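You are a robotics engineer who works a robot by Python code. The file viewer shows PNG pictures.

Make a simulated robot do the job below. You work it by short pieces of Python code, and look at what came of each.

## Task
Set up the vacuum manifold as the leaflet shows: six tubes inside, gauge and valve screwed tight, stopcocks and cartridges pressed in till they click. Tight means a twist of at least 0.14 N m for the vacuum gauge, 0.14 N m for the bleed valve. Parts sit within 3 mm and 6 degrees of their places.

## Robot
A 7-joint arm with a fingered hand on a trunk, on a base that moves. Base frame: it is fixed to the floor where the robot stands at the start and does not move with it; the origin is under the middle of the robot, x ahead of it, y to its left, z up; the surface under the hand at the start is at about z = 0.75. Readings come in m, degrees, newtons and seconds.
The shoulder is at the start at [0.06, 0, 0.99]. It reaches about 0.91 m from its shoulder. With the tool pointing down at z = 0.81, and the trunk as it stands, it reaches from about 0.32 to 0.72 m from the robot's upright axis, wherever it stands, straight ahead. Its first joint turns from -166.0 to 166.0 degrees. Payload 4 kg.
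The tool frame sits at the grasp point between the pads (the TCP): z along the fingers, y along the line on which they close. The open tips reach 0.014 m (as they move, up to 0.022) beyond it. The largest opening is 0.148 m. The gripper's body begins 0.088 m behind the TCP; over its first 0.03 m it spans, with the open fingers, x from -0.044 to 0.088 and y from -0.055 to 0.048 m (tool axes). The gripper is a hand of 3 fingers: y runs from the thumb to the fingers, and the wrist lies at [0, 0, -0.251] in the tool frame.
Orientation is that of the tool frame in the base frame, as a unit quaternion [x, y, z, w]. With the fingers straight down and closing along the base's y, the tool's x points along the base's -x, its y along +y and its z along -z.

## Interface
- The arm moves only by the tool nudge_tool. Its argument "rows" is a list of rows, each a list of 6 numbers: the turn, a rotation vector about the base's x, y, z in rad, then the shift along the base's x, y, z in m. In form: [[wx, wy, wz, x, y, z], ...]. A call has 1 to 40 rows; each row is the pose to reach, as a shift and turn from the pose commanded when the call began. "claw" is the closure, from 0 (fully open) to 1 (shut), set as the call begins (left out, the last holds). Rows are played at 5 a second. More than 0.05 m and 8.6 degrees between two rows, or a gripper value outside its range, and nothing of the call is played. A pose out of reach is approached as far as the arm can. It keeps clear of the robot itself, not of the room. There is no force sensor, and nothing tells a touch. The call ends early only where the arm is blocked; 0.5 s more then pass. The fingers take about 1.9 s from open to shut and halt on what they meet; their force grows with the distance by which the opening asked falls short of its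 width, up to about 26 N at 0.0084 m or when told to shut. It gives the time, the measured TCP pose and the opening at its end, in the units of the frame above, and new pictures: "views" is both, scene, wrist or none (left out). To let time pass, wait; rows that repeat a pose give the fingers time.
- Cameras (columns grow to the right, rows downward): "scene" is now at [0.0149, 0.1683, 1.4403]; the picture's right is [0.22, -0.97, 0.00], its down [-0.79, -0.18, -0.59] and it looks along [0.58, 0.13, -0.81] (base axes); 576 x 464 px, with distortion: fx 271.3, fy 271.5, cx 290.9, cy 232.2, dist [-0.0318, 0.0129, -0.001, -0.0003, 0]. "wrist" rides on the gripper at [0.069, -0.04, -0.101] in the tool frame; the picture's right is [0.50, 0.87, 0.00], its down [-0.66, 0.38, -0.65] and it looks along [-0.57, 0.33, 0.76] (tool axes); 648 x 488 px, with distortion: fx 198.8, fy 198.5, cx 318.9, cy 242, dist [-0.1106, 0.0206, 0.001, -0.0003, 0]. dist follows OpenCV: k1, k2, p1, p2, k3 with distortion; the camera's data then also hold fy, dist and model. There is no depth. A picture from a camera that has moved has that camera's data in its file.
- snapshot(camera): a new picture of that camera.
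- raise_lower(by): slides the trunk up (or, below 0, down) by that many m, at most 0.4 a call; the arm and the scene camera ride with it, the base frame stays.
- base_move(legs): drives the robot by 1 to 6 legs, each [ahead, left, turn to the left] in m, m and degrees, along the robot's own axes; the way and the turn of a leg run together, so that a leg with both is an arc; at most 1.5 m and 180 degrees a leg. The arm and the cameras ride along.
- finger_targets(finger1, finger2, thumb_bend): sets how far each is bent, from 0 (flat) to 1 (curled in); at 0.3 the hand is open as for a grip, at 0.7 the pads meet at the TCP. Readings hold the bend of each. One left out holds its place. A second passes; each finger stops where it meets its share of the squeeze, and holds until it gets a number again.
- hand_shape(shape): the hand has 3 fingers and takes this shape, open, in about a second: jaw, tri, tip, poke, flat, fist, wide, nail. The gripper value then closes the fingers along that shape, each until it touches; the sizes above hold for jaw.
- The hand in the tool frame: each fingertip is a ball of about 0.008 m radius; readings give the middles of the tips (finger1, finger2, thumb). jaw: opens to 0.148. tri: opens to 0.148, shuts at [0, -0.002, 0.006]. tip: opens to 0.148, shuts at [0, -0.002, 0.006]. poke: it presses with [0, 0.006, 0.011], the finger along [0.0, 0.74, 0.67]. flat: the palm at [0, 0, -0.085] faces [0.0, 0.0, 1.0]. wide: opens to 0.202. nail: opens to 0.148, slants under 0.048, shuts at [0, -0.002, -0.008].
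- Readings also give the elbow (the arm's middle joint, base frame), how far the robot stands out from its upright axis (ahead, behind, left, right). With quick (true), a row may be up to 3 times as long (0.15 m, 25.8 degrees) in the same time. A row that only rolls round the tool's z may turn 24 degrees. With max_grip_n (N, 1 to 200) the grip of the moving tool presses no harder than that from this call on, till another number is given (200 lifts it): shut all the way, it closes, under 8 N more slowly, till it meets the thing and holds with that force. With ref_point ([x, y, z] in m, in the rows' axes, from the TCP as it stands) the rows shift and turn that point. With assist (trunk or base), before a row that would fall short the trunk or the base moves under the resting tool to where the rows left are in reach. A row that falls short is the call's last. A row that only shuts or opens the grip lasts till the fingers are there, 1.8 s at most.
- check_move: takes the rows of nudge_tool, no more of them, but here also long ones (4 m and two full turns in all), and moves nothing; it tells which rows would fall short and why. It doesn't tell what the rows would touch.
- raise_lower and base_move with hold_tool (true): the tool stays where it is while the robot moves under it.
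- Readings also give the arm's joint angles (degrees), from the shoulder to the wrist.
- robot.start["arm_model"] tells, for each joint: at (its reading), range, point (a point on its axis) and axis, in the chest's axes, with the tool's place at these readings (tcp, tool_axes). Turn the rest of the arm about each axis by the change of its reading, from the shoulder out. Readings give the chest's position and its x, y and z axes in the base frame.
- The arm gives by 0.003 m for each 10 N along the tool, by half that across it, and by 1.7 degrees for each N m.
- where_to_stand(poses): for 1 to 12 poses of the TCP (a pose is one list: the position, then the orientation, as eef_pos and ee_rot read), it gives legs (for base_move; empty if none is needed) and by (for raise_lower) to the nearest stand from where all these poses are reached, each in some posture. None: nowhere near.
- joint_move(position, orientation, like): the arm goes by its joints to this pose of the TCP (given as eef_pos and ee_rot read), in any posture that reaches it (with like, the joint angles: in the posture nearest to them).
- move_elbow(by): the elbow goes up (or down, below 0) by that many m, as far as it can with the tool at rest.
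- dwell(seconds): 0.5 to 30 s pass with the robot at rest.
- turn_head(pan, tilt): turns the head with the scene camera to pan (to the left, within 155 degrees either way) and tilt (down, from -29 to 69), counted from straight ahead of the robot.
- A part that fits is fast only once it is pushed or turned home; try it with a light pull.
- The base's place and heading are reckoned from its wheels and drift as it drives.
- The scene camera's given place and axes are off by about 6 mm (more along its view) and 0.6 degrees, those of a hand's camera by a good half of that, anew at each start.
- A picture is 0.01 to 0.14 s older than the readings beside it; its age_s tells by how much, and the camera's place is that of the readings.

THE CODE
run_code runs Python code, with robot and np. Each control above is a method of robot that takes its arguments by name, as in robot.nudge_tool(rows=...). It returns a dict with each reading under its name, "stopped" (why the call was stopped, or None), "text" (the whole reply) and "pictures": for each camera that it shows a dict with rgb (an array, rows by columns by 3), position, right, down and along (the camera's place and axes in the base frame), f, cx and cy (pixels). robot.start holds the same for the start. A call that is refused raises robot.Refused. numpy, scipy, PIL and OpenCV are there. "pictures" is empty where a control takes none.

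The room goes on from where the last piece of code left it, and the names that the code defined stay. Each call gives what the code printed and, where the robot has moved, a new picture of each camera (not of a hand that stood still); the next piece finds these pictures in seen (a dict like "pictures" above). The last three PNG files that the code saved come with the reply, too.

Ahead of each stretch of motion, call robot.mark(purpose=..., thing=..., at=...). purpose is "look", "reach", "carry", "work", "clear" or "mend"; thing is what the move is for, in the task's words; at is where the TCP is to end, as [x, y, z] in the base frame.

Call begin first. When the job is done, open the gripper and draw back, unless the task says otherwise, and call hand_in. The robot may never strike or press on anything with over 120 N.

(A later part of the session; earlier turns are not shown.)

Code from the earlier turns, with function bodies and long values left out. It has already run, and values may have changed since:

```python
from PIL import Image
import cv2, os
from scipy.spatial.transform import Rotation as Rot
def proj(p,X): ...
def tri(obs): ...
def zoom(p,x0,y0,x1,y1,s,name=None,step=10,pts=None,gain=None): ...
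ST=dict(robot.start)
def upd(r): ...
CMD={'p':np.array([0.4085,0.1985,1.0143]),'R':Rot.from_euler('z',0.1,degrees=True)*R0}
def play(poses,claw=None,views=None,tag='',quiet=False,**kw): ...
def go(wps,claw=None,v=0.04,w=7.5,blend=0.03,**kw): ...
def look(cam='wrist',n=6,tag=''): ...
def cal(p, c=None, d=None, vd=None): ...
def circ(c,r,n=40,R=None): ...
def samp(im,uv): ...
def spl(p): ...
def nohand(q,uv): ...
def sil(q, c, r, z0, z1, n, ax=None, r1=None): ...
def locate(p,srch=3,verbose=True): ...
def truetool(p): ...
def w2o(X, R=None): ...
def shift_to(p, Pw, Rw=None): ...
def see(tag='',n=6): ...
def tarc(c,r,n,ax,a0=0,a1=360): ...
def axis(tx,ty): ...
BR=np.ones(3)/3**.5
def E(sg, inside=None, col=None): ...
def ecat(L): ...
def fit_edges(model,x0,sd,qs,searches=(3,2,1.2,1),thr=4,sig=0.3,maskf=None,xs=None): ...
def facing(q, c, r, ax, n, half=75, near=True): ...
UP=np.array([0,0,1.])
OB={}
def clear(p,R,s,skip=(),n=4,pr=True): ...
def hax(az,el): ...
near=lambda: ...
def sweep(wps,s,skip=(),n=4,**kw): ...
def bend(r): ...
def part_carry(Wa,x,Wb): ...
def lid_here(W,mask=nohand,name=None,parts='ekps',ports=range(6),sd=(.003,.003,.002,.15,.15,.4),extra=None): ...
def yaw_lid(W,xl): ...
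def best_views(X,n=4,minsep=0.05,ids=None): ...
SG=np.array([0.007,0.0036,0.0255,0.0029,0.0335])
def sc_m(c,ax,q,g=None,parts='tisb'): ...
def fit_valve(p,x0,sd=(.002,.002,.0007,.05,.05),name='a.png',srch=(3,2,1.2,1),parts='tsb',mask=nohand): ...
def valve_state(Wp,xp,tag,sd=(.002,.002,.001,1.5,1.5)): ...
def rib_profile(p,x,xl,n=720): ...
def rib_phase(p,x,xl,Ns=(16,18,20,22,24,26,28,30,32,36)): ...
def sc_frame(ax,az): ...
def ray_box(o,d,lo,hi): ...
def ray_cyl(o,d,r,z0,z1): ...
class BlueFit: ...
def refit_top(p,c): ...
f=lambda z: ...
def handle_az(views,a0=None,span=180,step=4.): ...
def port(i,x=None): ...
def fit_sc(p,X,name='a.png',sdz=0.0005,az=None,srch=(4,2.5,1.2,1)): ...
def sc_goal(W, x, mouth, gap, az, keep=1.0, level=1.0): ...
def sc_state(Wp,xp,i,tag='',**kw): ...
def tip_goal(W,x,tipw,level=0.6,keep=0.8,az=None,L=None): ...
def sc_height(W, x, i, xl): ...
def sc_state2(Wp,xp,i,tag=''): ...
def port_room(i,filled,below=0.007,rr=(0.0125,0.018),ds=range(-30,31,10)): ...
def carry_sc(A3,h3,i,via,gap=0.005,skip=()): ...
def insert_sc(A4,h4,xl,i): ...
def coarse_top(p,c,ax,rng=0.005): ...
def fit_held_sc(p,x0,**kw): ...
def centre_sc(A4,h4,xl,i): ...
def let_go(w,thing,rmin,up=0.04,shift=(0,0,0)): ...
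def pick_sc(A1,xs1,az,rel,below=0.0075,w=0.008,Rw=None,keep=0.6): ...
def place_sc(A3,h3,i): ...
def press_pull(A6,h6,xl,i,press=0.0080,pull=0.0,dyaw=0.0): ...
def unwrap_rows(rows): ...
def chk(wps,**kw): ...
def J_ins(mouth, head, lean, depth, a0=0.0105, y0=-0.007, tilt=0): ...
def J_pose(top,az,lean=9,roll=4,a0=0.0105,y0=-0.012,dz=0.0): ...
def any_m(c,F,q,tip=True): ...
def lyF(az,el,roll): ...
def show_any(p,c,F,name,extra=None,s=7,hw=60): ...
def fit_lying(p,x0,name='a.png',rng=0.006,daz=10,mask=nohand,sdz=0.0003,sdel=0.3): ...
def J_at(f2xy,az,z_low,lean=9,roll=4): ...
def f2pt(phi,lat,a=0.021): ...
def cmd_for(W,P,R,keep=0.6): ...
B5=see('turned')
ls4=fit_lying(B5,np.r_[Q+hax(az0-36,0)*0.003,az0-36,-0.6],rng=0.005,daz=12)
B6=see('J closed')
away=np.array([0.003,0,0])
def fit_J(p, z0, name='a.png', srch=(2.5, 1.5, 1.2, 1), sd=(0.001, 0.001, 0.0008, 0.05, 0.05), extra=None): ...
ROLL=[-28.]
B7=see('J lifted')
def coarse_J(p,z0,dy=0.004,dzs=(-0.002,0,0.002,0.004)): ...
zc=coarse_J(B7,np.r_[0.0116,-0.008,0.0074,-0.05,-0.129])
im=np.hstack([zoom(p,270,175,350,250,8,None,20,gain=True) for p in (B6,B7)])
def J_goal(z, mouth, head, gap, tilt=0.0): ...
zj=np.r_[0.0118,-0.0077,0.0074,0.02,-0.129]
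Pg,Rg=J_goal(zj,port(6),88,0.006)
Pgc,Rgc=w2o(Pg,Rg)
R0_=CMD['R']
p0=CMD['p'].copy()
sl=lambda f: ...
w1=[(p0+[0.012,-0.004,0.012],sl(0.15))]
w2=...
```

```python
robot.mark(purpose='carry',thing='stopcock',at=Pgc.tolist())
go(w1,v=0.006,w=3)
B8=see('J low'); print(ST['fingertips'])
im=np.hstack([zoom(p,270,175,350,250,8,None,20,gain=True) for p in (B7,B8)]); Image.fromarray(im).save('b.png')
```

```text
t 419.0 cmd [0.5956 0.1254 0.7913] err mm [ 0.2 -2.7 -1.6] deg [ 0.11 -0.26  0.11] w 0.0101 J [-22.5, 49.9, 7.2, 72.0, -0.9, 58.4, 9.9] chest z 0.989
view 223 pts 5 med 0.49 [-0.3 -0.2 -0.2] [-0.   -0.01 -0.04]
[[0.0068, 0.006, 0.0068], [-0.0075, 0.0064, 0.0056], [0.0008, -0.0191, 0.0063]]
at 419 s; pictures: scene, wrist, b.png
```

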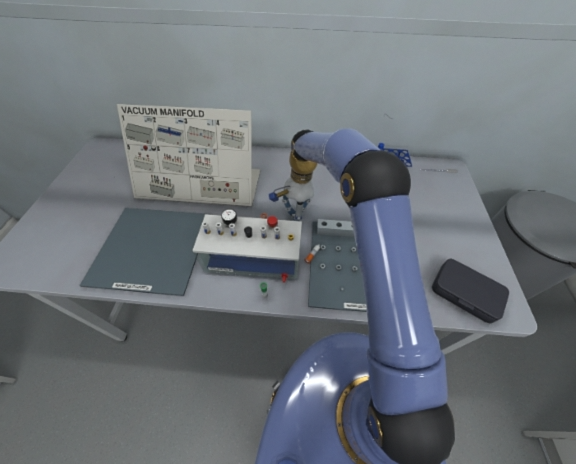

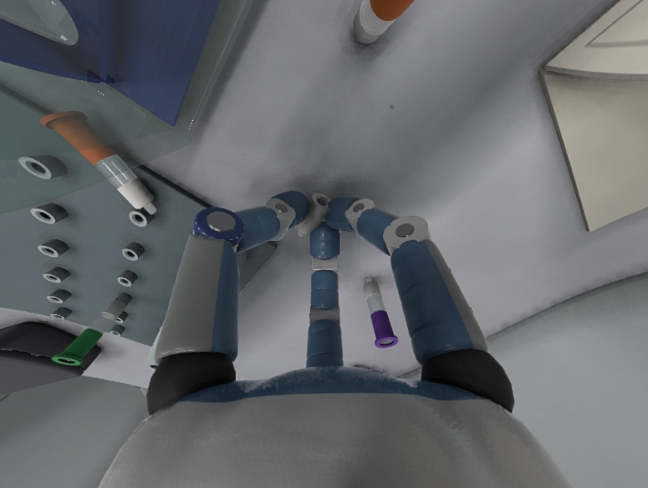

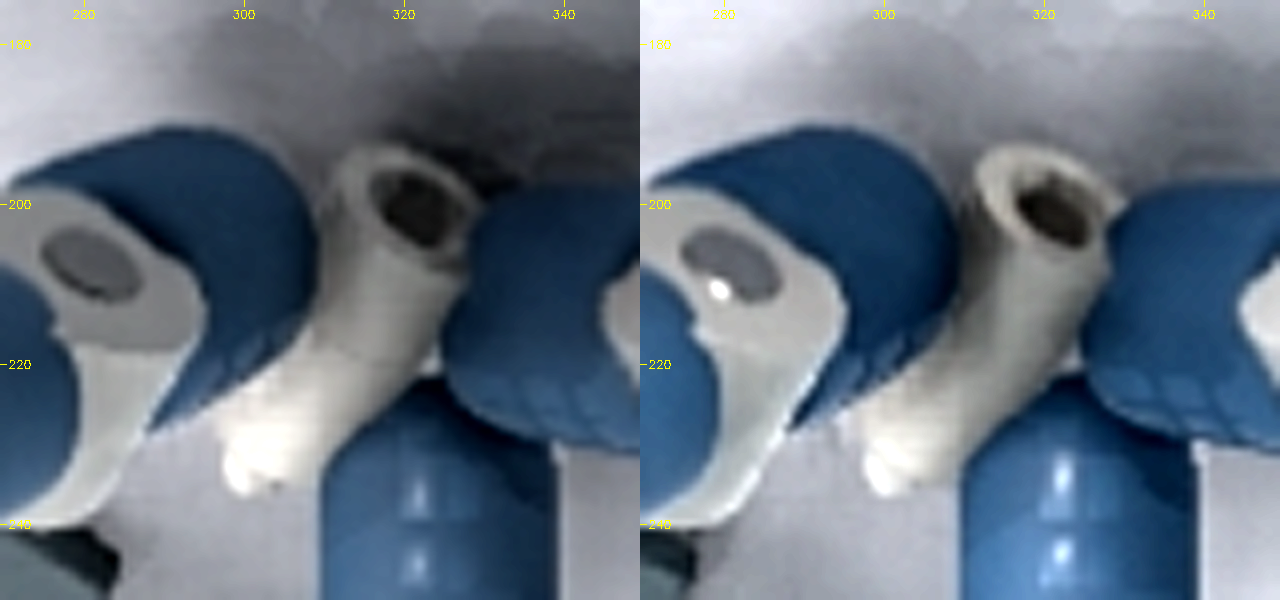

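```python
w2[-1]=(Pgc+UP*0.002,Rgc,0.012); w2[-2]=(Pgc+UP*0.017,Rgc)
go(w2,v=0.03,w=6.5)
B9=see('J over port'); xl=lid_here(B9,nohand,'a.png',sd=(.003,.003,.003,.3,.3,.4))
tp,tR=truetool(B9); print(ST['fingertips'],((tp-Pg)*1000).round(1))
zoom(B9,255,170,365,275,8,'b.png',20,gain=True);
```

```text
t 422.7 cmd [0.4464 0.0946 0.9136] err mm [-0.5 -0.7  1.6] deg [ 0.15 -0.3  -0.53] w 0.0097 J [45.9, 50.1, 52.5, 130.2, 72.5, 48.1, -69.9] chest z 0.989
view 224 pts 29 med 0.15 [ 0.3 -0.8  1.2] [ 0.07 -0.07 -0.11]
lid [ 0.7 -0.9  0.5] [-0.09  0.39  0.11] [(97, 0.19)]
[[0.0076, 0.006, 0.0069], [-0.0073, 0.0052, 0.0059], [0.0004, -0.0186, 0.0061]] [0.6 0.2 3.9]
at 423 s; pictures: scene, wrist, a.png, b.png
```

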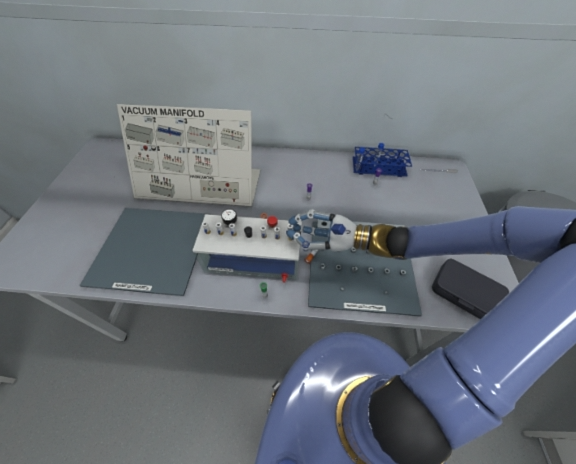

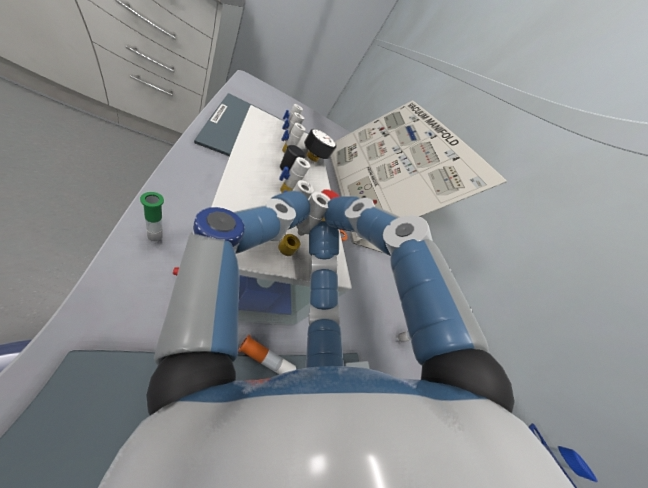

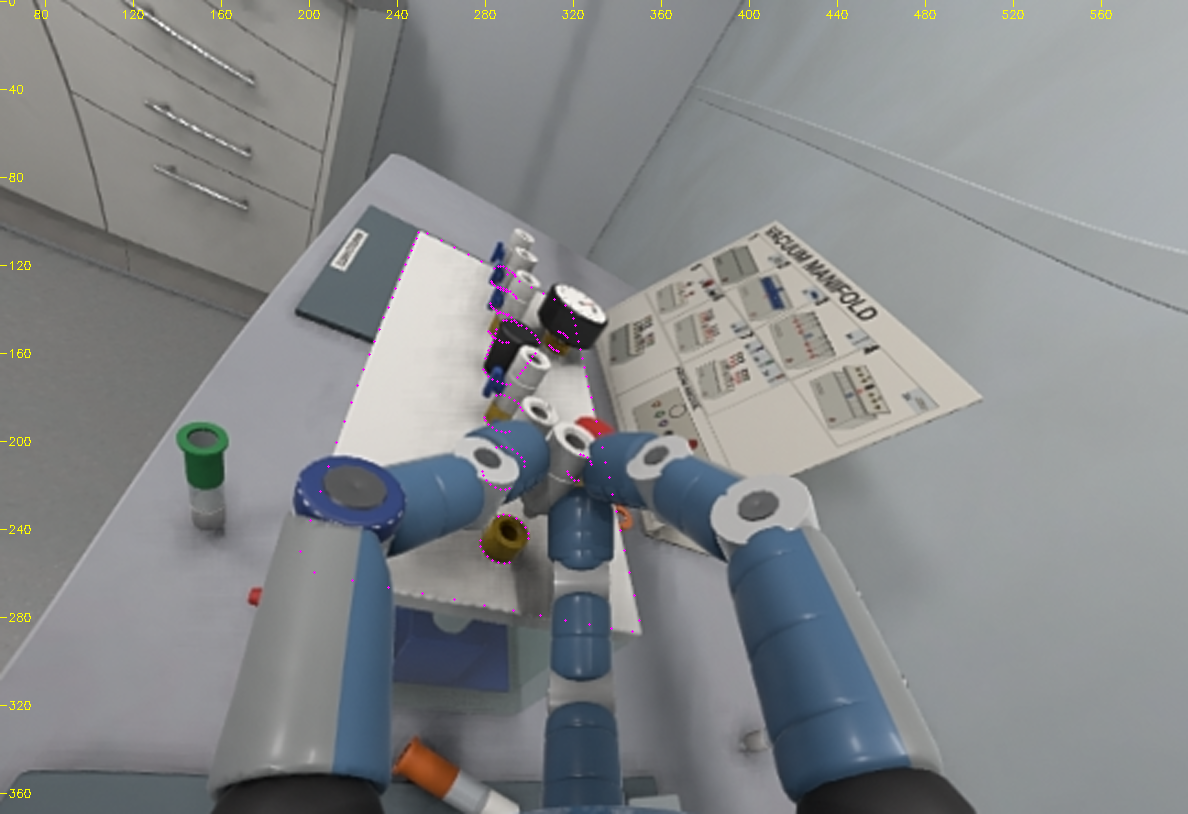

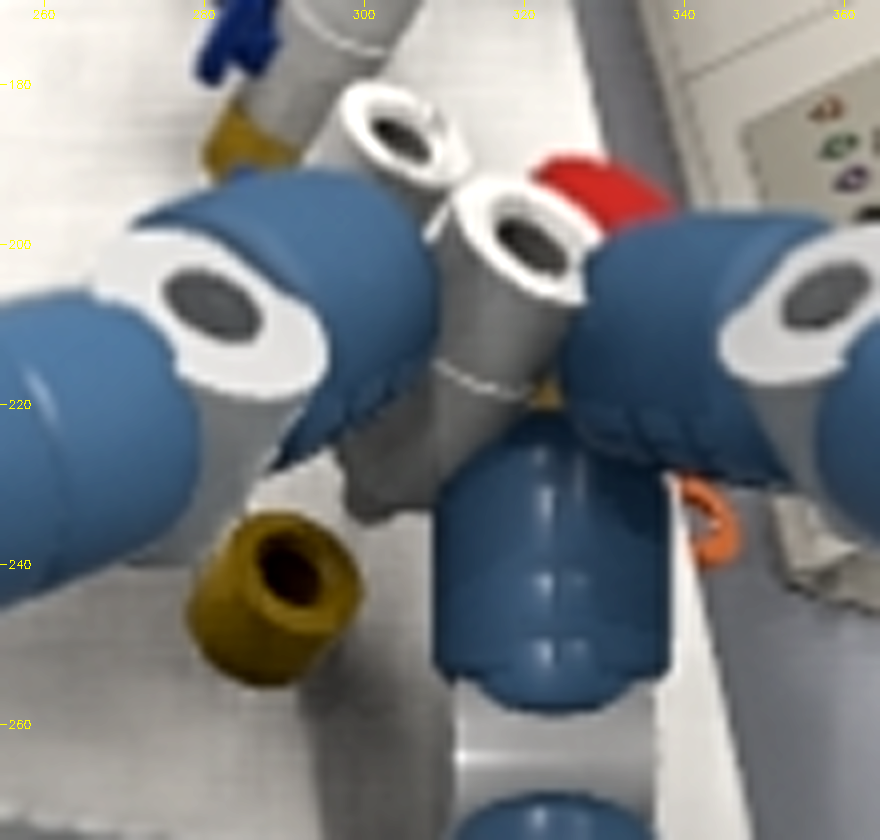

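```python
print(ST['elbow'])
q=cal(B9); tp,tR=truetool(B9)
def up_m(c,ax,q,full=True):
    rb=0.007; Ls=[E(tarc(c,rb,28,ax),c,BR),E(facing(q,c-ax*0.0255,rb,ax,12,75,True))]+[E(k) for k in sil(q,c,rb,-0.024,-0.002,10,ax)]
    if full: Ls+=[E(facing(q,c-ax*0.0335,0.0029,ax,6,70,True))]
    return ecat(Ls)
# calibrate on the seated stopcocks 4 and 5
for j in (4,5):
    x,s,st=fit_edges(lambda x,q:ecat([E(tarc(x,0.007,28,UP),x,BR)]),port(j,xl)+UP*0.0268,[.0006,.0006,.002],[q],searches=(2.5,1.2,1),thr=6,maskf=None); print(j,((x-port(j,xl))*1000).round(1),st)
def fingermask(q,uv):
    im=q['rgb'].astype(float); fm=((im[...,2]-im[...,0])>14).astype(np.uint8); fm=cv2.dilate(fm,np.ones((3,3),np.uint8)); u=np.clip(np.round(uv).astype(int),0,[647,487]); return fm[u[:,1],u[:,0]]==0
def fit_up(p,x0,name='a.png',extra=None,sd=(.002,.002,.002,4,4)):
    q=cal(p); x,s,st=fit_edges(lambda x,q:up_m(x[:3],axis(x[3],x[4]),q)[:2],x0,sd,[q],searches=(2,1.2,1),thr=5,maskf=fingermask); ax=axis(x[3],x[4]); tp,tR=truetool(p)
    print('up',x[:3].round(4),x[3:].round(1),st,'sd',(s*[1e3,1e3,1e3,1,1]).round(2),'top in tool',(tR.inv().apply(x[:3]-tp)*1000).round(1),'axis in tool',tR.inv().apply(ax).round(3),'err',((w2o(tp)-p['cmd'][0])*1000).round(1))
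    pts=np.r_[up_m(x[:3],ax,q)[0],facing(q,x[:3]-ax*0.010,0.007,ax,10,70)[0]]; pts=pts if extra is None else np.r_[pts,extra]; uv=proj(q,x[:3]-ax*0.022)[0]
    zoom(p,uv[0]-45,uv[1]-42,uv[0]+45,uv[1]+42,9,name,20,pts=proj(q,pts)); return x
a=tR.apply(np.array([1,zj[3],zj[4]])); x0=np.r_[tp+tR.apply(zj[:3]),np.degrees(np.arctan(a[:2]/a[2]))]
u1=fit_up(B9,x0,extra=np.r_[circ(port(6,xl),0.0036,12),circ(port(6,xl),0.007,24)]); print('tip off mouth',((u1[:3]-axis(u1[3],u1[4])*SG[4]-port(6,xl))*1000).round(1))
S9=look('scene',10); locate(S9); qs=cal(S9); uv=proj(qs,u1[:3]-UP*0.015)[0]; zoom(S9,uv[0]-25,uv[1]-20,uv[0]+25,uv[1]+20,16,'b.png',10,pts=proj(qs,np.r_[circ(u1[:3],0.007,16),circ(port(5,xl)+UP*0.0268,0.007,16),circ(port(4,xl)+UP*0.0268,0.007,16),circ(port(6,xl),0.007,16)]));
```

```text
[0.3022, -0.3274, 1.1887]
4 [-0.3 -0.1 26.4] [(28, 0.13)]
5 [-0.1  0.1 26.4] [(27, 0.12)]
up [0.4396 0.1032 0.9283] [-0.1  1.1] [(31, 0.17)] sd [0.2  0.57 0.4  0.35 0.46] top in tool [13.8 -8.5  5.5] axis in tool [ 0.994  0.022 -0.105] err [0.6 0.2 1.9]
tip off mouth [-1.2 -1.2 11.4]
view 225 pts 38 med 0.10 [-0.2 -0.2  0.1] [-0.    0.01 -0.06]
at 423 s; pictures: a.png, b.png
```

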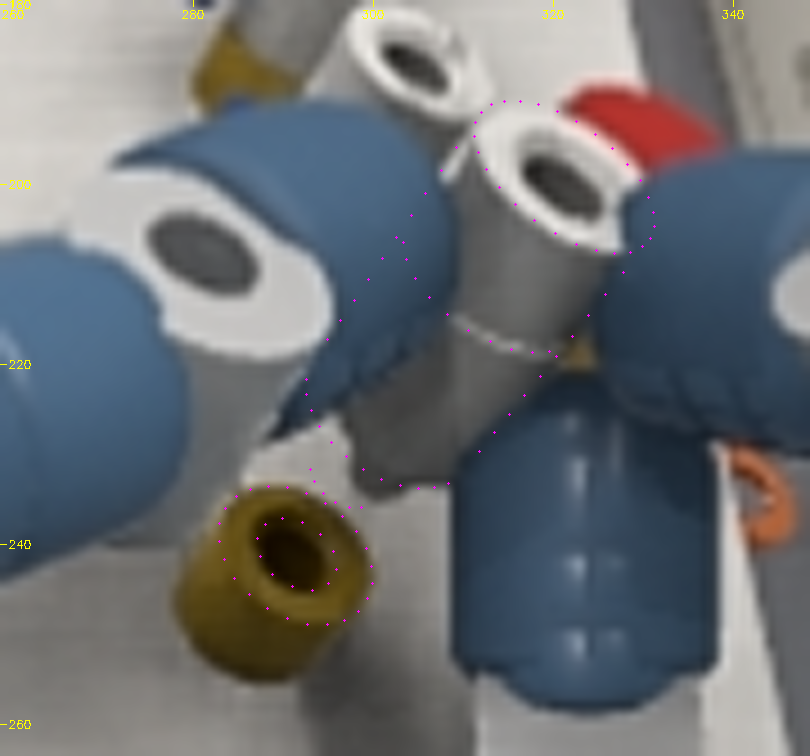

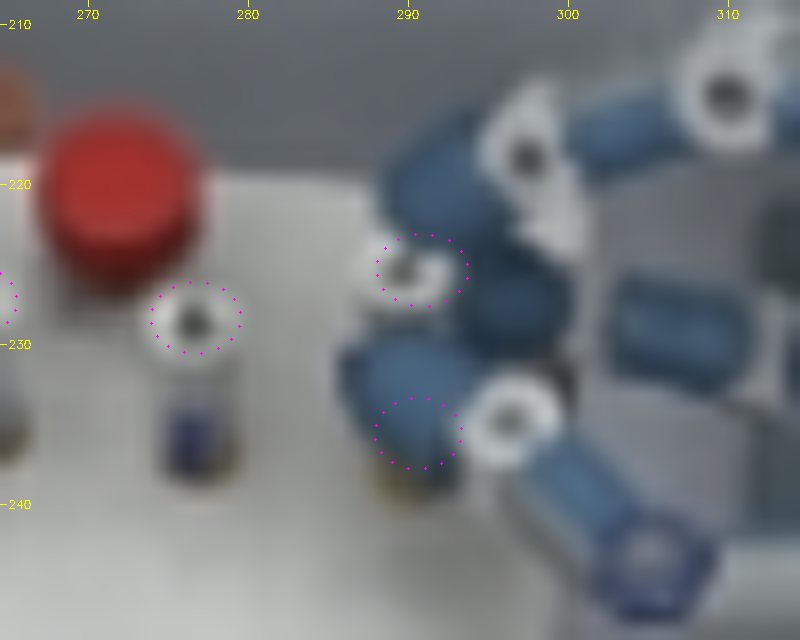

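```python
def dark_centre(p,uv,r):
    g=p['rgb'].astype(float)[...,0]; uv=np.array(uv,float)
    for it in range(6):
        U,V=np.meshgrid(np.arange(int(uv[0])-8,int(uv[0])+10),np.arange(int(uv[1])-8,int(uv[1])+10)); I=g[V,U]; d=np.hypot(U-uv[0],V-uv[1]); m=d<r
        w=np.clip((I[m].min()+np.percentile(I[m],85))/2*1.15-I,0,None)*np.clip(r-d,0,1); uv=np.array([(w*U).sum(),(w*V).sum()])/w.sum()
    return uv
def top_2cam(W,S,xl,guess,ref=5):
    qs=cal(S); q=cal(W); Xr=port(ref,xl)+UP*0.0264
    ur=dark_centre(S,proj(qs,Xr)[0],2.0); ds=ur-proj(qs,Xr)[0]; uh=dark_centre(S,proj(qs,guess)[0]+ds,2.0)-ds
    c,s,st=fit_edges(lambda x,q:ecat([E(tarc(x,0.007,36,UP),x,BR)]),guess,[.002,.002,.002],[q],searches=(2.5,1.2,1),thr=8,maskf=fingermask)
    X,e=tri([(q,proj(q,c)[0]),(qs,uh)]); print('ref off px',ds.round(2),'wrist only',c.round(4),st,'both',X.round(4),e)
    v=c-q['position']; v/=np.linalg.norm(v); return q['position']+v*((X-q['position'])@v)
ct=top_2cam(B9,S9,xl,u1[:3]+[0,0.0028,-0.0018]); print('top in tool',(tR.inv().apply(ct-tp)*1000).round(1))
def up_m(c,ax,q,full=True):
    rb=0.007; Ls=[E(tarc(c,rb,28,ax),c,BR),E(facing(q,c-ax*0.0255,rb,ax,20,85,True))]+[E(k) for k in sil(q,c,rb,-0.024,-0.002,10,ax)]
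    o=c-ax*0.0306; v=q['position']-o; v/=np.linalg.norm(v); d=-ax+v*(ax@v); d/=np.linalg.norm(d); e=np.cross(v,d); t=np.radians(np.linspace(-60,60,9))
    P=lambda t:o+0.0029*(np.outer(np.cos(t),d)+np.outer(np.sin(t),e)); Ls.append(E((P(t),P(t+0.05))))
    return ecat(Ls)
u1=fit_up(B9,np.r_[ct,-2,0],extra=np.r_[circ(port(6,xl),0.0036,12),circ(port(6,xl),0.007,24)],sd=(.0003,.0004,.0003,5,5)); print('tip off mouth',((u1[:3]-axis(u1[3],u1[4])*SG[4]-port(6,xl))*1000).round(1))
# same model on the picture where it lay level, as a check
qq=cal(B5); ax5=hax(ls4[3],0); uv=proj(qq,ls4[:3]-ax5*0.02)[0]; zoom(B5,uv[0]-45,uv[1]-42,uv[0]+45,uv[1]+42,9,'b.png',20,pts=proj(qq,up_m(ls4[:3],ax5,qq)[0]),gain=True);
```

```text
ref off px [-0.12  0.31] wrist only [0.4407 0.1052 0.9269] [(24, 0.35)] both [0.442  0.1046 0.9286] [array([ 3.2, -0.5]), array([-0.1,  0.8])]
top in tool [13.1 -7.7  6.8]
up [0.4405 0.1046 0.9274] [-3.2  0.9] [(42, 0.17)] sd [0.11 0.25 0.17 0.27 0.31] top in tool [13.1 -7.7  7. ] axis in tool [ 0.993 -0.033 -0.111] err [0.6 0.2 1.9]
tip off mouth [ 1.6  0.3 10.6]
at 423 s; pictures: a.png, b.png
```

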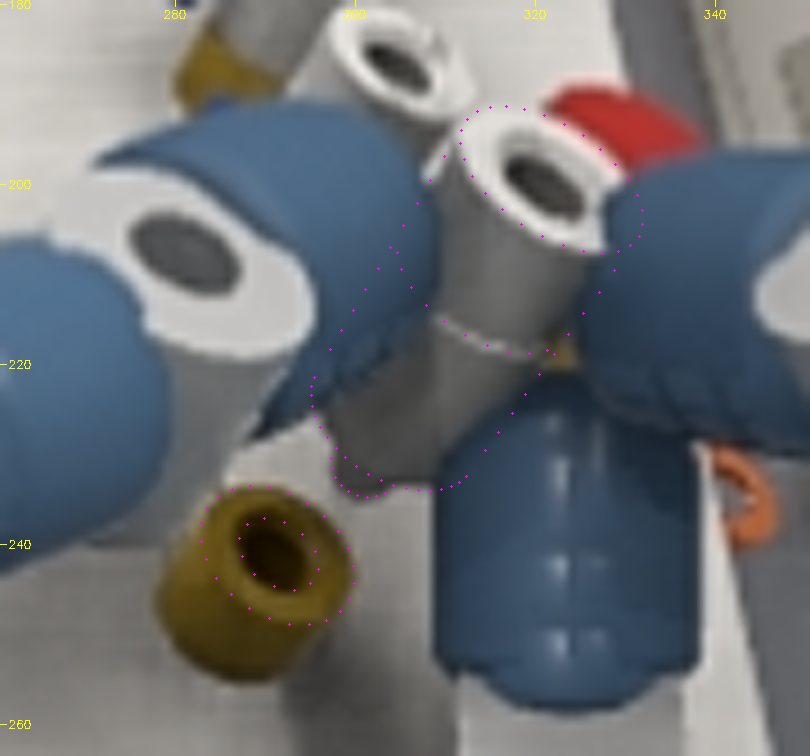

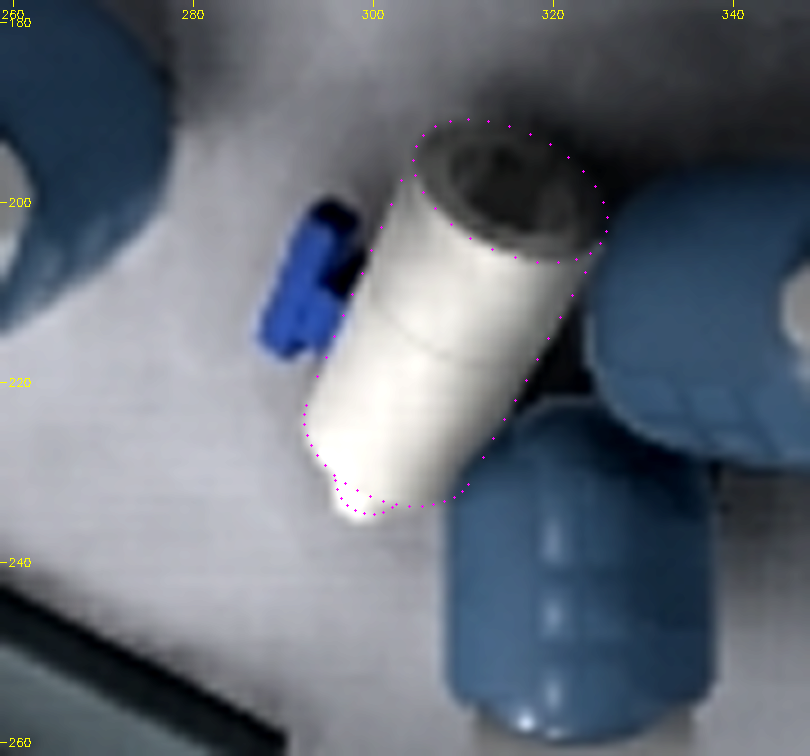

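```python
def J_move(W,x,tipw,axw,keep=0.8):
    tp,tR=truetool(W); ax=axis(x[3],x[4]); dR=Rot.align_vectors([axw],[ax])[0]; Pw=np.array(tipw)+dR.apply(tp-(x[:3]-ax*SG[4]))
    pc,R=shift_to(W,Pw,dR*tR); err=w2o(tp)-W['cmd'][0]-np.array([0.0004,-0.0003,0.001]); return pc+err*(1-keep),R,Pw,dR*tR
AXW=axis(0,3.0)
for d in (0.002,0.003,0.004): _,_,Pw,Rw=J_move(B9,u1,port(6,xl)-UP*d,AXW); print(d,clear(Pw,Rw,[0.009,0.009,0.019],pr=False)[:2])
pc,R,Pw,Rw=J_move(B9,u1,port(6,xl)+UP*0.0025,AXW,keep=0.7); print((pc-CMD['p'])*1000)
robot.mark(purpose='carry',thing='stopcock',at=pc.tolist())
play([(pc+UP*0.004,R),(pc+UP*0.001,R),(pc,R)])
def J_state(Wp,xp,tag):
    W=see(tag); xl=lid_here(W,nohand,None,sd=(.003,.003,.003,.3,.3,.4)); x0=part_carry(Wp,xp,W)
    x=fit_up(W,x0,extra=np.r_[circ(port(6,xl),0.0036,12),circ(port(6,xl),0.007,24)],sd=(.0006,.0006,.0004,3,3))
    print('tip off mouth',((x[:3]-axis(x[3],x[4])*SG[4]-port(6,xl))*1000).round(1),ST['fingertips']); return W,x,xl
B10,u2,xl=J_state(B9,u1,'J at mouth')
```

```text
0.002 [(-0.5, 'lid', 'f2tip'), (4.0, 'port6', 'f2tip')]
0.003 [(-1.4, 'lid', 'f2tip'), (3.3, 'port6', 'f2tip')]
0.004 [(-2.2, 'lid', 'f2tip'), (2.6, 'port6', 'f2tip')]
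[-0.33140833  0.6092891  -7.90532201]
t 423.5 cmd [0.4461 0.0952 0.9057] err mm [-0.1 -1.1 -0.4] deg [ 0.17 -0.33 -0.3 ] w 0.0097 J [44.5, 49.4, 51.3, 129.7, 71.8, 47.2, -66.1] chest z 0.989
view 226 pts 33 med 0.17 [ 0.3 -0.2  1.4] [ 0.08 -0.07 -0.09]
lid [ 0.7 -2.   0.2] [-0.09  0.56  0.21] [(99, 0.16)]
up [0.4407 0.1054 0.9176] [0.2 4.4] [(42, 0.19)] sd [0.11 0.31 0.23 0.28 0.32] top in tool [13.3 -7.9  6.9] axis in tool [ 0.996 -0.029 -0.086] err [ 0.7  0.  -0.3]
tip off mouth [-0.5  0.1  1.2] [[0.0076, 0.006, 0.0069], [-0.0073, 0.0052, 0.0059], [0.0004, -0.0186, 0.0061]]
at 424 s; pictures: scene, wrist, a.png
```

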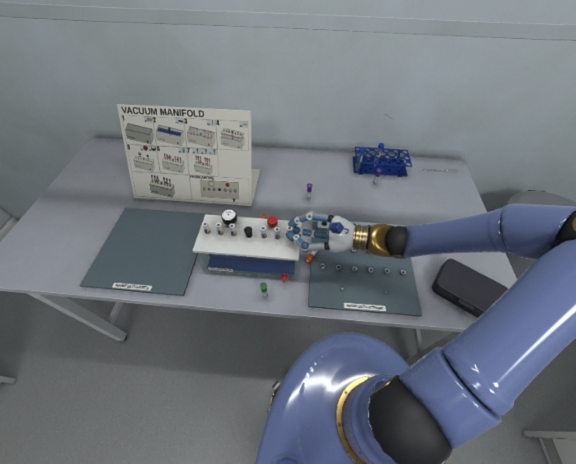

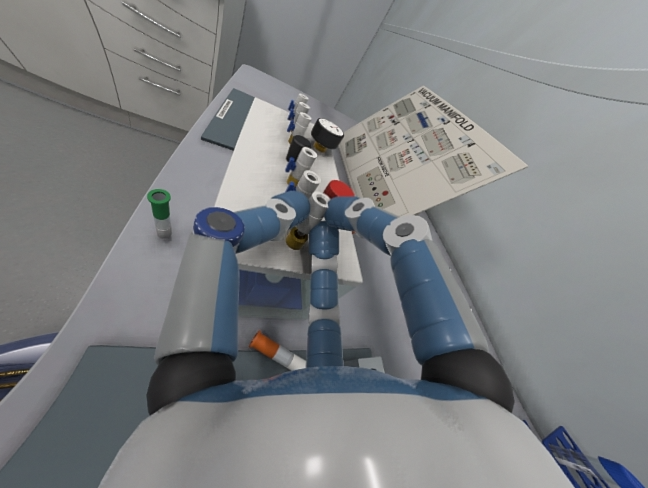

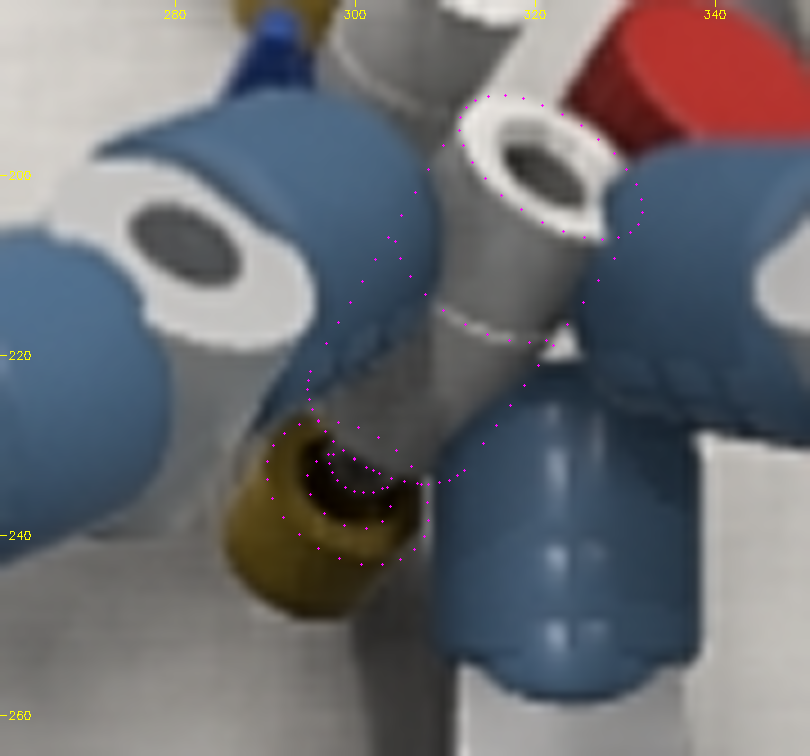

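```python
d=np.array([0.0003,0.0003,0]); p0=CMD['p']+d
robot.mark(purpose='carry',thing='stopcock',at=(p0-UP*0.0055).tolist())
play([(p0-UP*0.002,CMD['R']),(p0-UP*0.004,CMD['R']),(p0-UP*0.0055,CMD['R'])])
B11,u3,xl=J_state(B10,u2,'J in port')
```

```text
t 424.6 cmd [0.4464 0.0955 0.9002] err mm [-0.1  0.2  0.1] deg [ 0.17 -0.44 -0.18] w 0.01 J [44.2, 50.1, 50.8, 129.6, 71.7, 46.9, -66.8] chest z 0.989
view 227 pts 33 med 0.18 [ 0.3 -0.2  0.9] [ 0.07 -0.07 -0.1 ]
lid [ 0.8 -0.7  0.2] [-0.07  0.54  0.16] [(94, 0.19)]
up [0.441  0.1063 0.9133] [2.1 6.4] [(38, 0.12)] sd [0.11 0.29 0.22 0.29 0.39] top in tool [13.6 -7.8  7.5] axis in tool [ 0.999  0.005 -0.052] err [ 0.6 -0.2  0.7]
tip off mouth [-1.2 -1.4 -3. ] [[0.0076, 0.006, 0.0069], [-0.0064, 0.0048, 0.0051], [0.0004, -0.0186, 0.0061]]
at 425 s; pictures: scene, wrist, a.png
```

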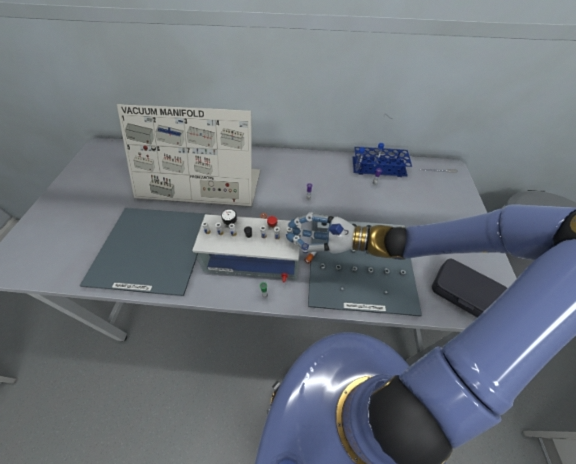

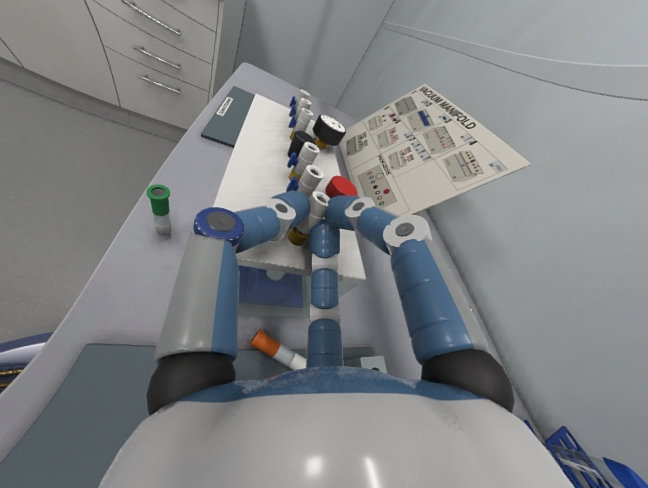

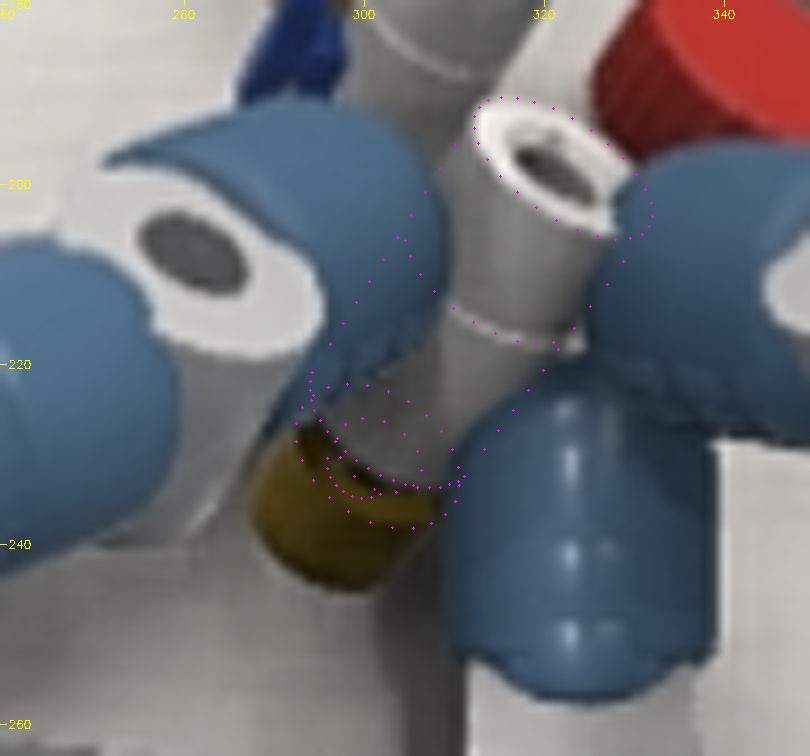

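```python
p0=CMD['p']+[-0.0005,-0.0014,-0.0020]
play([((p0+CMD['p'])/2,CMD['R']),(p0,CMD['R'])])
B12,u4,xl=J_state(B11,u3,'J deeper')
```

```text
t 425.5 cmd [0.4459 0.0941 0.8982] err mm [ 0.7 -1.2  0.4] deg [ 0.17 -0.56 -0.28] w 0.0107 J [44.2, 50.4, 50.6, 129.5, 71.4, 47.0, -67.0] chest z 0.989
view 228 pts 33 med 0.17 [ 1.  -0.2  0.7] [ 0.07 -0.03 -0.12]
lid [ 0.8 -1.1 -0.1] [-0.11  0.5   0.15] [(92, 0.14)]
up [0.4406 0.1047 0.9115] [-1.2  5.2] [(40, 0.13)] sd [0.11 0.3  0.22 0.37 0.33] top in tool [13.9 -8.   7.8] axis in tool [ 0.996 -0.048 -0.074] err [ 0.9 -0.6  0.7]
tip off mouth [ 0.3 -1.9 -4.6] [[0.0083, 0.0048, 0.0076], [-0.0046, 0.0047, 0.0054], [-0.0004, -0.0189, 0.0054]]
at 426 s; pictures: scene, wrist, a.png
```

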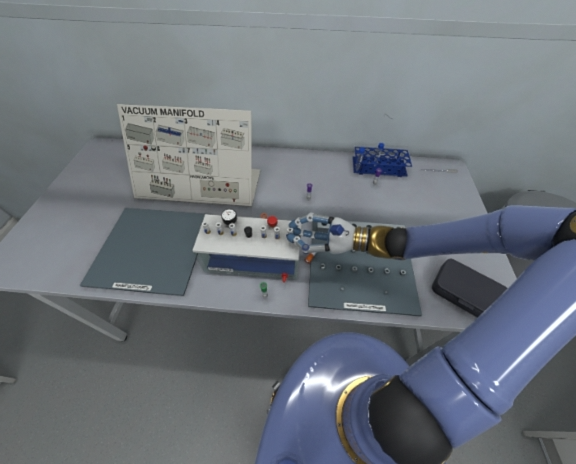

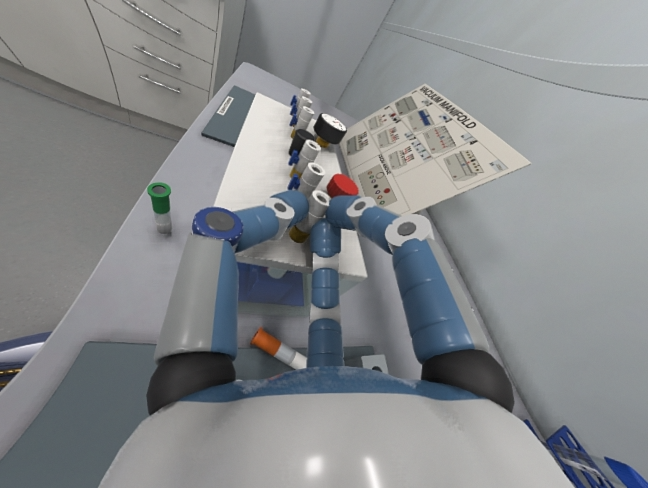

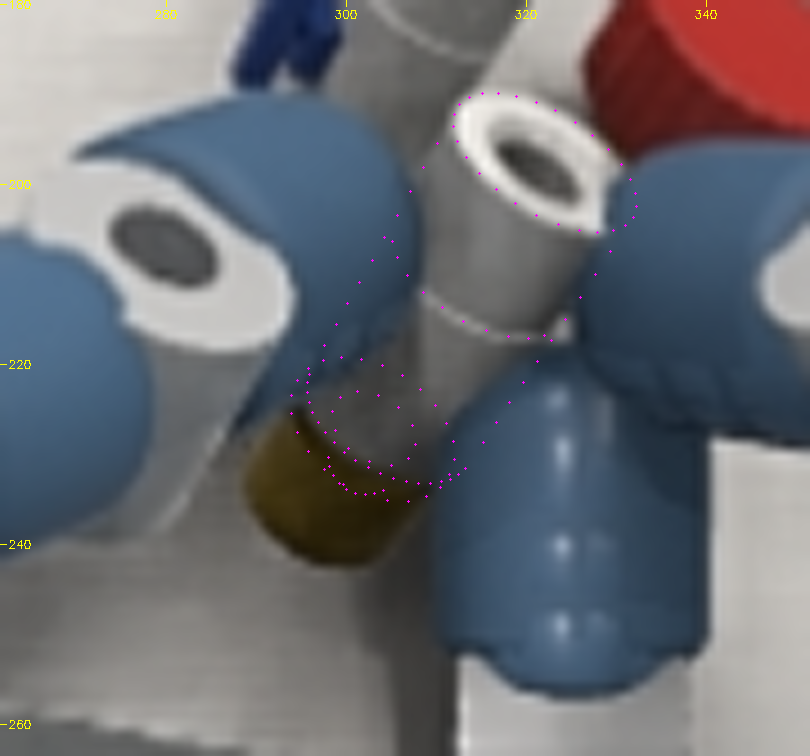

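```python
robot.mark(purpose='clear',thing='stopcock',at=(CMD['p']+[0.003,-0.04,0.01]).tolist())
play([(CMD['p']+[0.0009,0,0.0004],CMD['R'])],max_grip_n=2)
r=robot.finger_targets(thumb_bend=bend(0.029)); upd(r); print(r['fingertips'])
B13=see('J released'); xl=lid_here(B13,nohand,None,sd=(.003,.003,.003,.3,.3,.4)); u5=fit_up(B13,u4,extra=circ(port(6,xl),0.007,24),sd=(.002,.002,.0008,6,6)); print('tip off mouth',((u5[:3]-axis(u5[3],u5[4])*SG[4]-port(6,xl))*1000).round(1))
```

```text
t 426.3 cmd [0.4468 0.0941 0.8986] err mm [ 0.1 -2.2 -0.8] deg [ 0.17 -0.44 -0.18] w 0.0118 J [44.1, 50.5, 50.4, 129.2, 71.1, 47.2, -66.6] chest z 0.9889
[[0.0101, 0.0054, 0.0067], [-0.0026, 0.0029, 0.0048], [0.0005, -0.0245, 0.0073]]
view 229 pts 33 med 0.19 [-0.1  0.   0.1] [ 0.09 -0.06 -0.1 ]
lid [ 0.7 -1.   0.2] [-0.1   0.36  0.17] [(92, 0.16)]
up [0.4401 0.1038 0.9115] [-0.6  2. ] [(55, 0.14)] sd [0.11 0.35 0.26 0.28 0.33] top in tool [ 14.2 -10.6   7.4] axis in tool [ 0.991 -0.038 -0.13 ] err [ 2.1 -1.4 -0.1]
tip off mouth [-0.4 -1.1 -5. ]
at 428 s; pictures: scene, wrist, a.png
```

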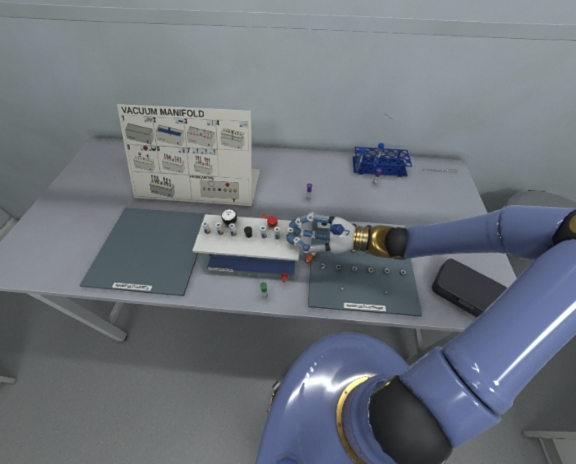

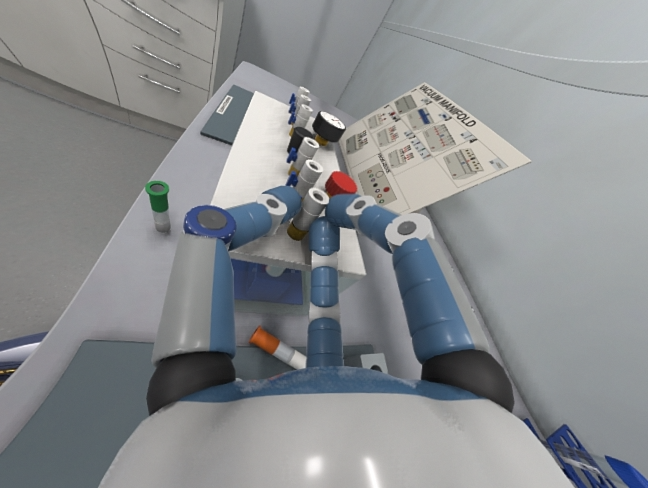

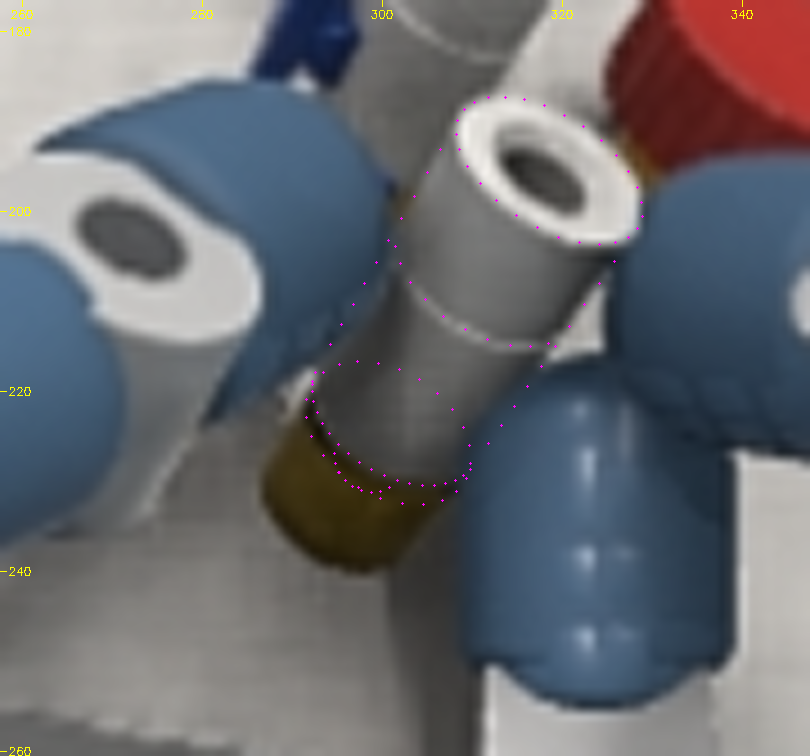

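```python
import inspect
W=see('p6 before withdraw'); S_=look('scene')
Image.fromarray(cv2.resize(W['rgb'],None,fx=2,fy=2,interpolation=cv2.INTER_CUBIC)).save('w.png')
Image.fromarray(cv2.resize(S_['rgb'],None,fx=2,fy=2,interpolation=cv2.INTER_CUBIC)).save('s.png')
print(ST['text'])
```

```text
view 230 pts 33 med 0.20 [-0.1  0.   0.1] [ 0.09 -0.06 -0.1 ]
t: 427.6
eef_pos: [0.4475, 0.092, 0.897]
ee_rot: [0.558, 0.521, 0.46, -0.454]
width: 0.0159
shape: fingers
bend: [0.68, 0.71, 0.62]
fingertips: [[0.0101, 0.0054, 0.0067], [-0.0026, 0.0029, 0.0048], [0.0005, -0.0245, 0.0073]]
joint angles: [44.1, 50.5, 50.4, 129.1, 71.2, 47.1, -66.6]
elbow: [0.3075, -0.325, 1.1865]
trunk travel left (down, up): [-0.424, 0.166]
robot x, y, heading: [0.0304, -0.1514, -0.4]
stands out: [0.461, 0.305, 0.34, 0.281]
chest position: [0.0316, -0.1506, 0.9889]
chest axes: [[1.0, -0.0032, 0.0], [0.0032, 1.0, 0.0001], [0.0, -0.0001, 1.0]]
head pan, tilt: [13.0, 53.8]
at 428 s; pictures: w.png, s.png
```

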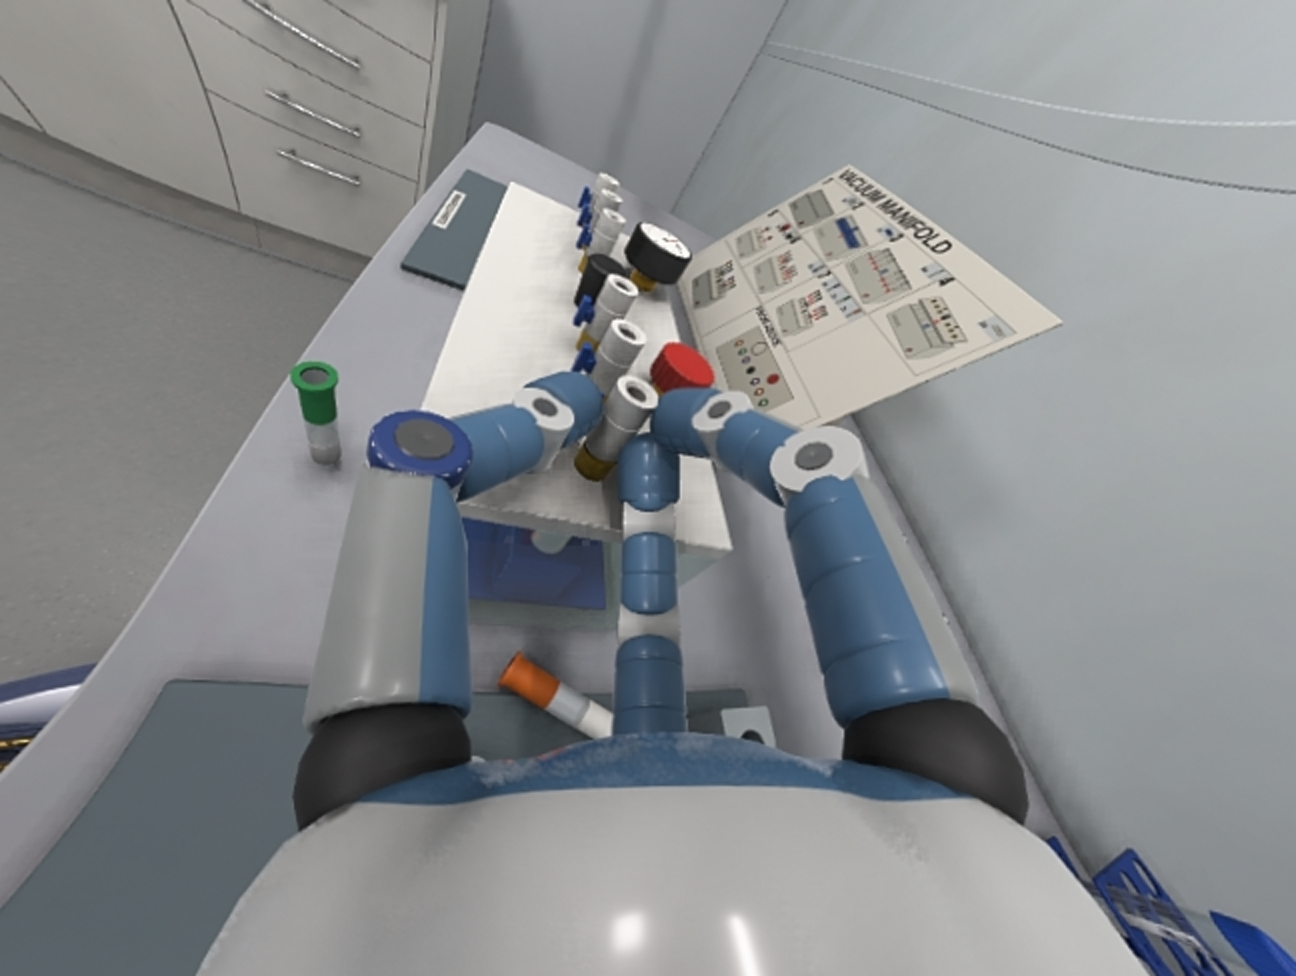

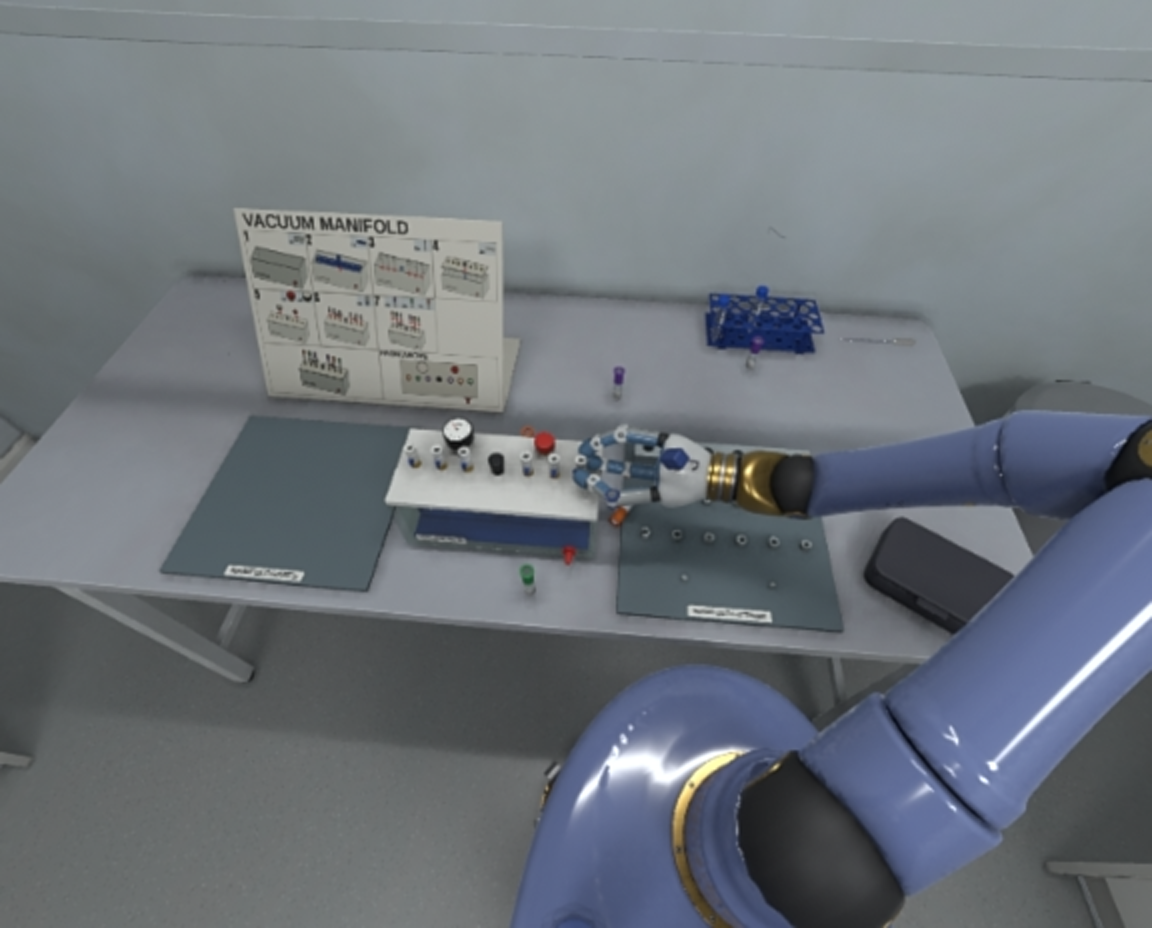

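```python
zoom(W,255,165,370,260,10,'a.png',10)
tp,tR=truetool(W); T=tR.apply(np.array(ST['fingertips']))+tp; print(tp,T)
xl=lid_here(W,nohand,None,sd=(.003,.003,.003,.3,.3,.4)); print(xl,port(6,xl),u5)
print((T-port(6,xl))*1000)
print(list(OB))
```

```text
[0.44995104 0.09369249 0.8984473 ] [[0.45594238 0.10171088 0.9071576 ]
 [0.45294366 0.09787309 0.89501556]
 [0.4257802  0.10203264 0.8984015 ]]
lid [ 0.7 -1.1  0.2] [-0.12  0.41  0.15] [(95, 0.16)]
[ 0.42449252  0.21289149  0.87321953 -0.12133816  0.40582517  8.49576285] [0.44088304 0.10363485 0.88314741] [ 0.44011191  0.10380334  0.91154005 -0.5603334   2.02271605]
[[ 15.05934053  -1.92396709  24.01018728]
 [ 12.06061814  -5.76175644  11.86815133]
 [-15.10284222  -1.60220999  15.25409202]]
['table', 'tray', 'block', 'chamber', 'ringA1', 'ringA2', 'ringA3', 'ringA4', 'ringA5', 'ringA6', 'ringB1', 'ringB2', 'ringB3', 'ringB4', 'ringB5', 'ringB6', 'gauge', 'orange2', 'orange2tip', 'lyingSC', 'o1', 'p1', 'g1', 'g2', 'lid', 'lmat', 'leaflet', 'knob', 'port1', 'port2', 'port3', 'port4', 'port5', 'port6', 'valve', 't1', 'peg', 't3', 'p2', 't2', 't4', 't5']
at 428 s; pictures: a.png
```

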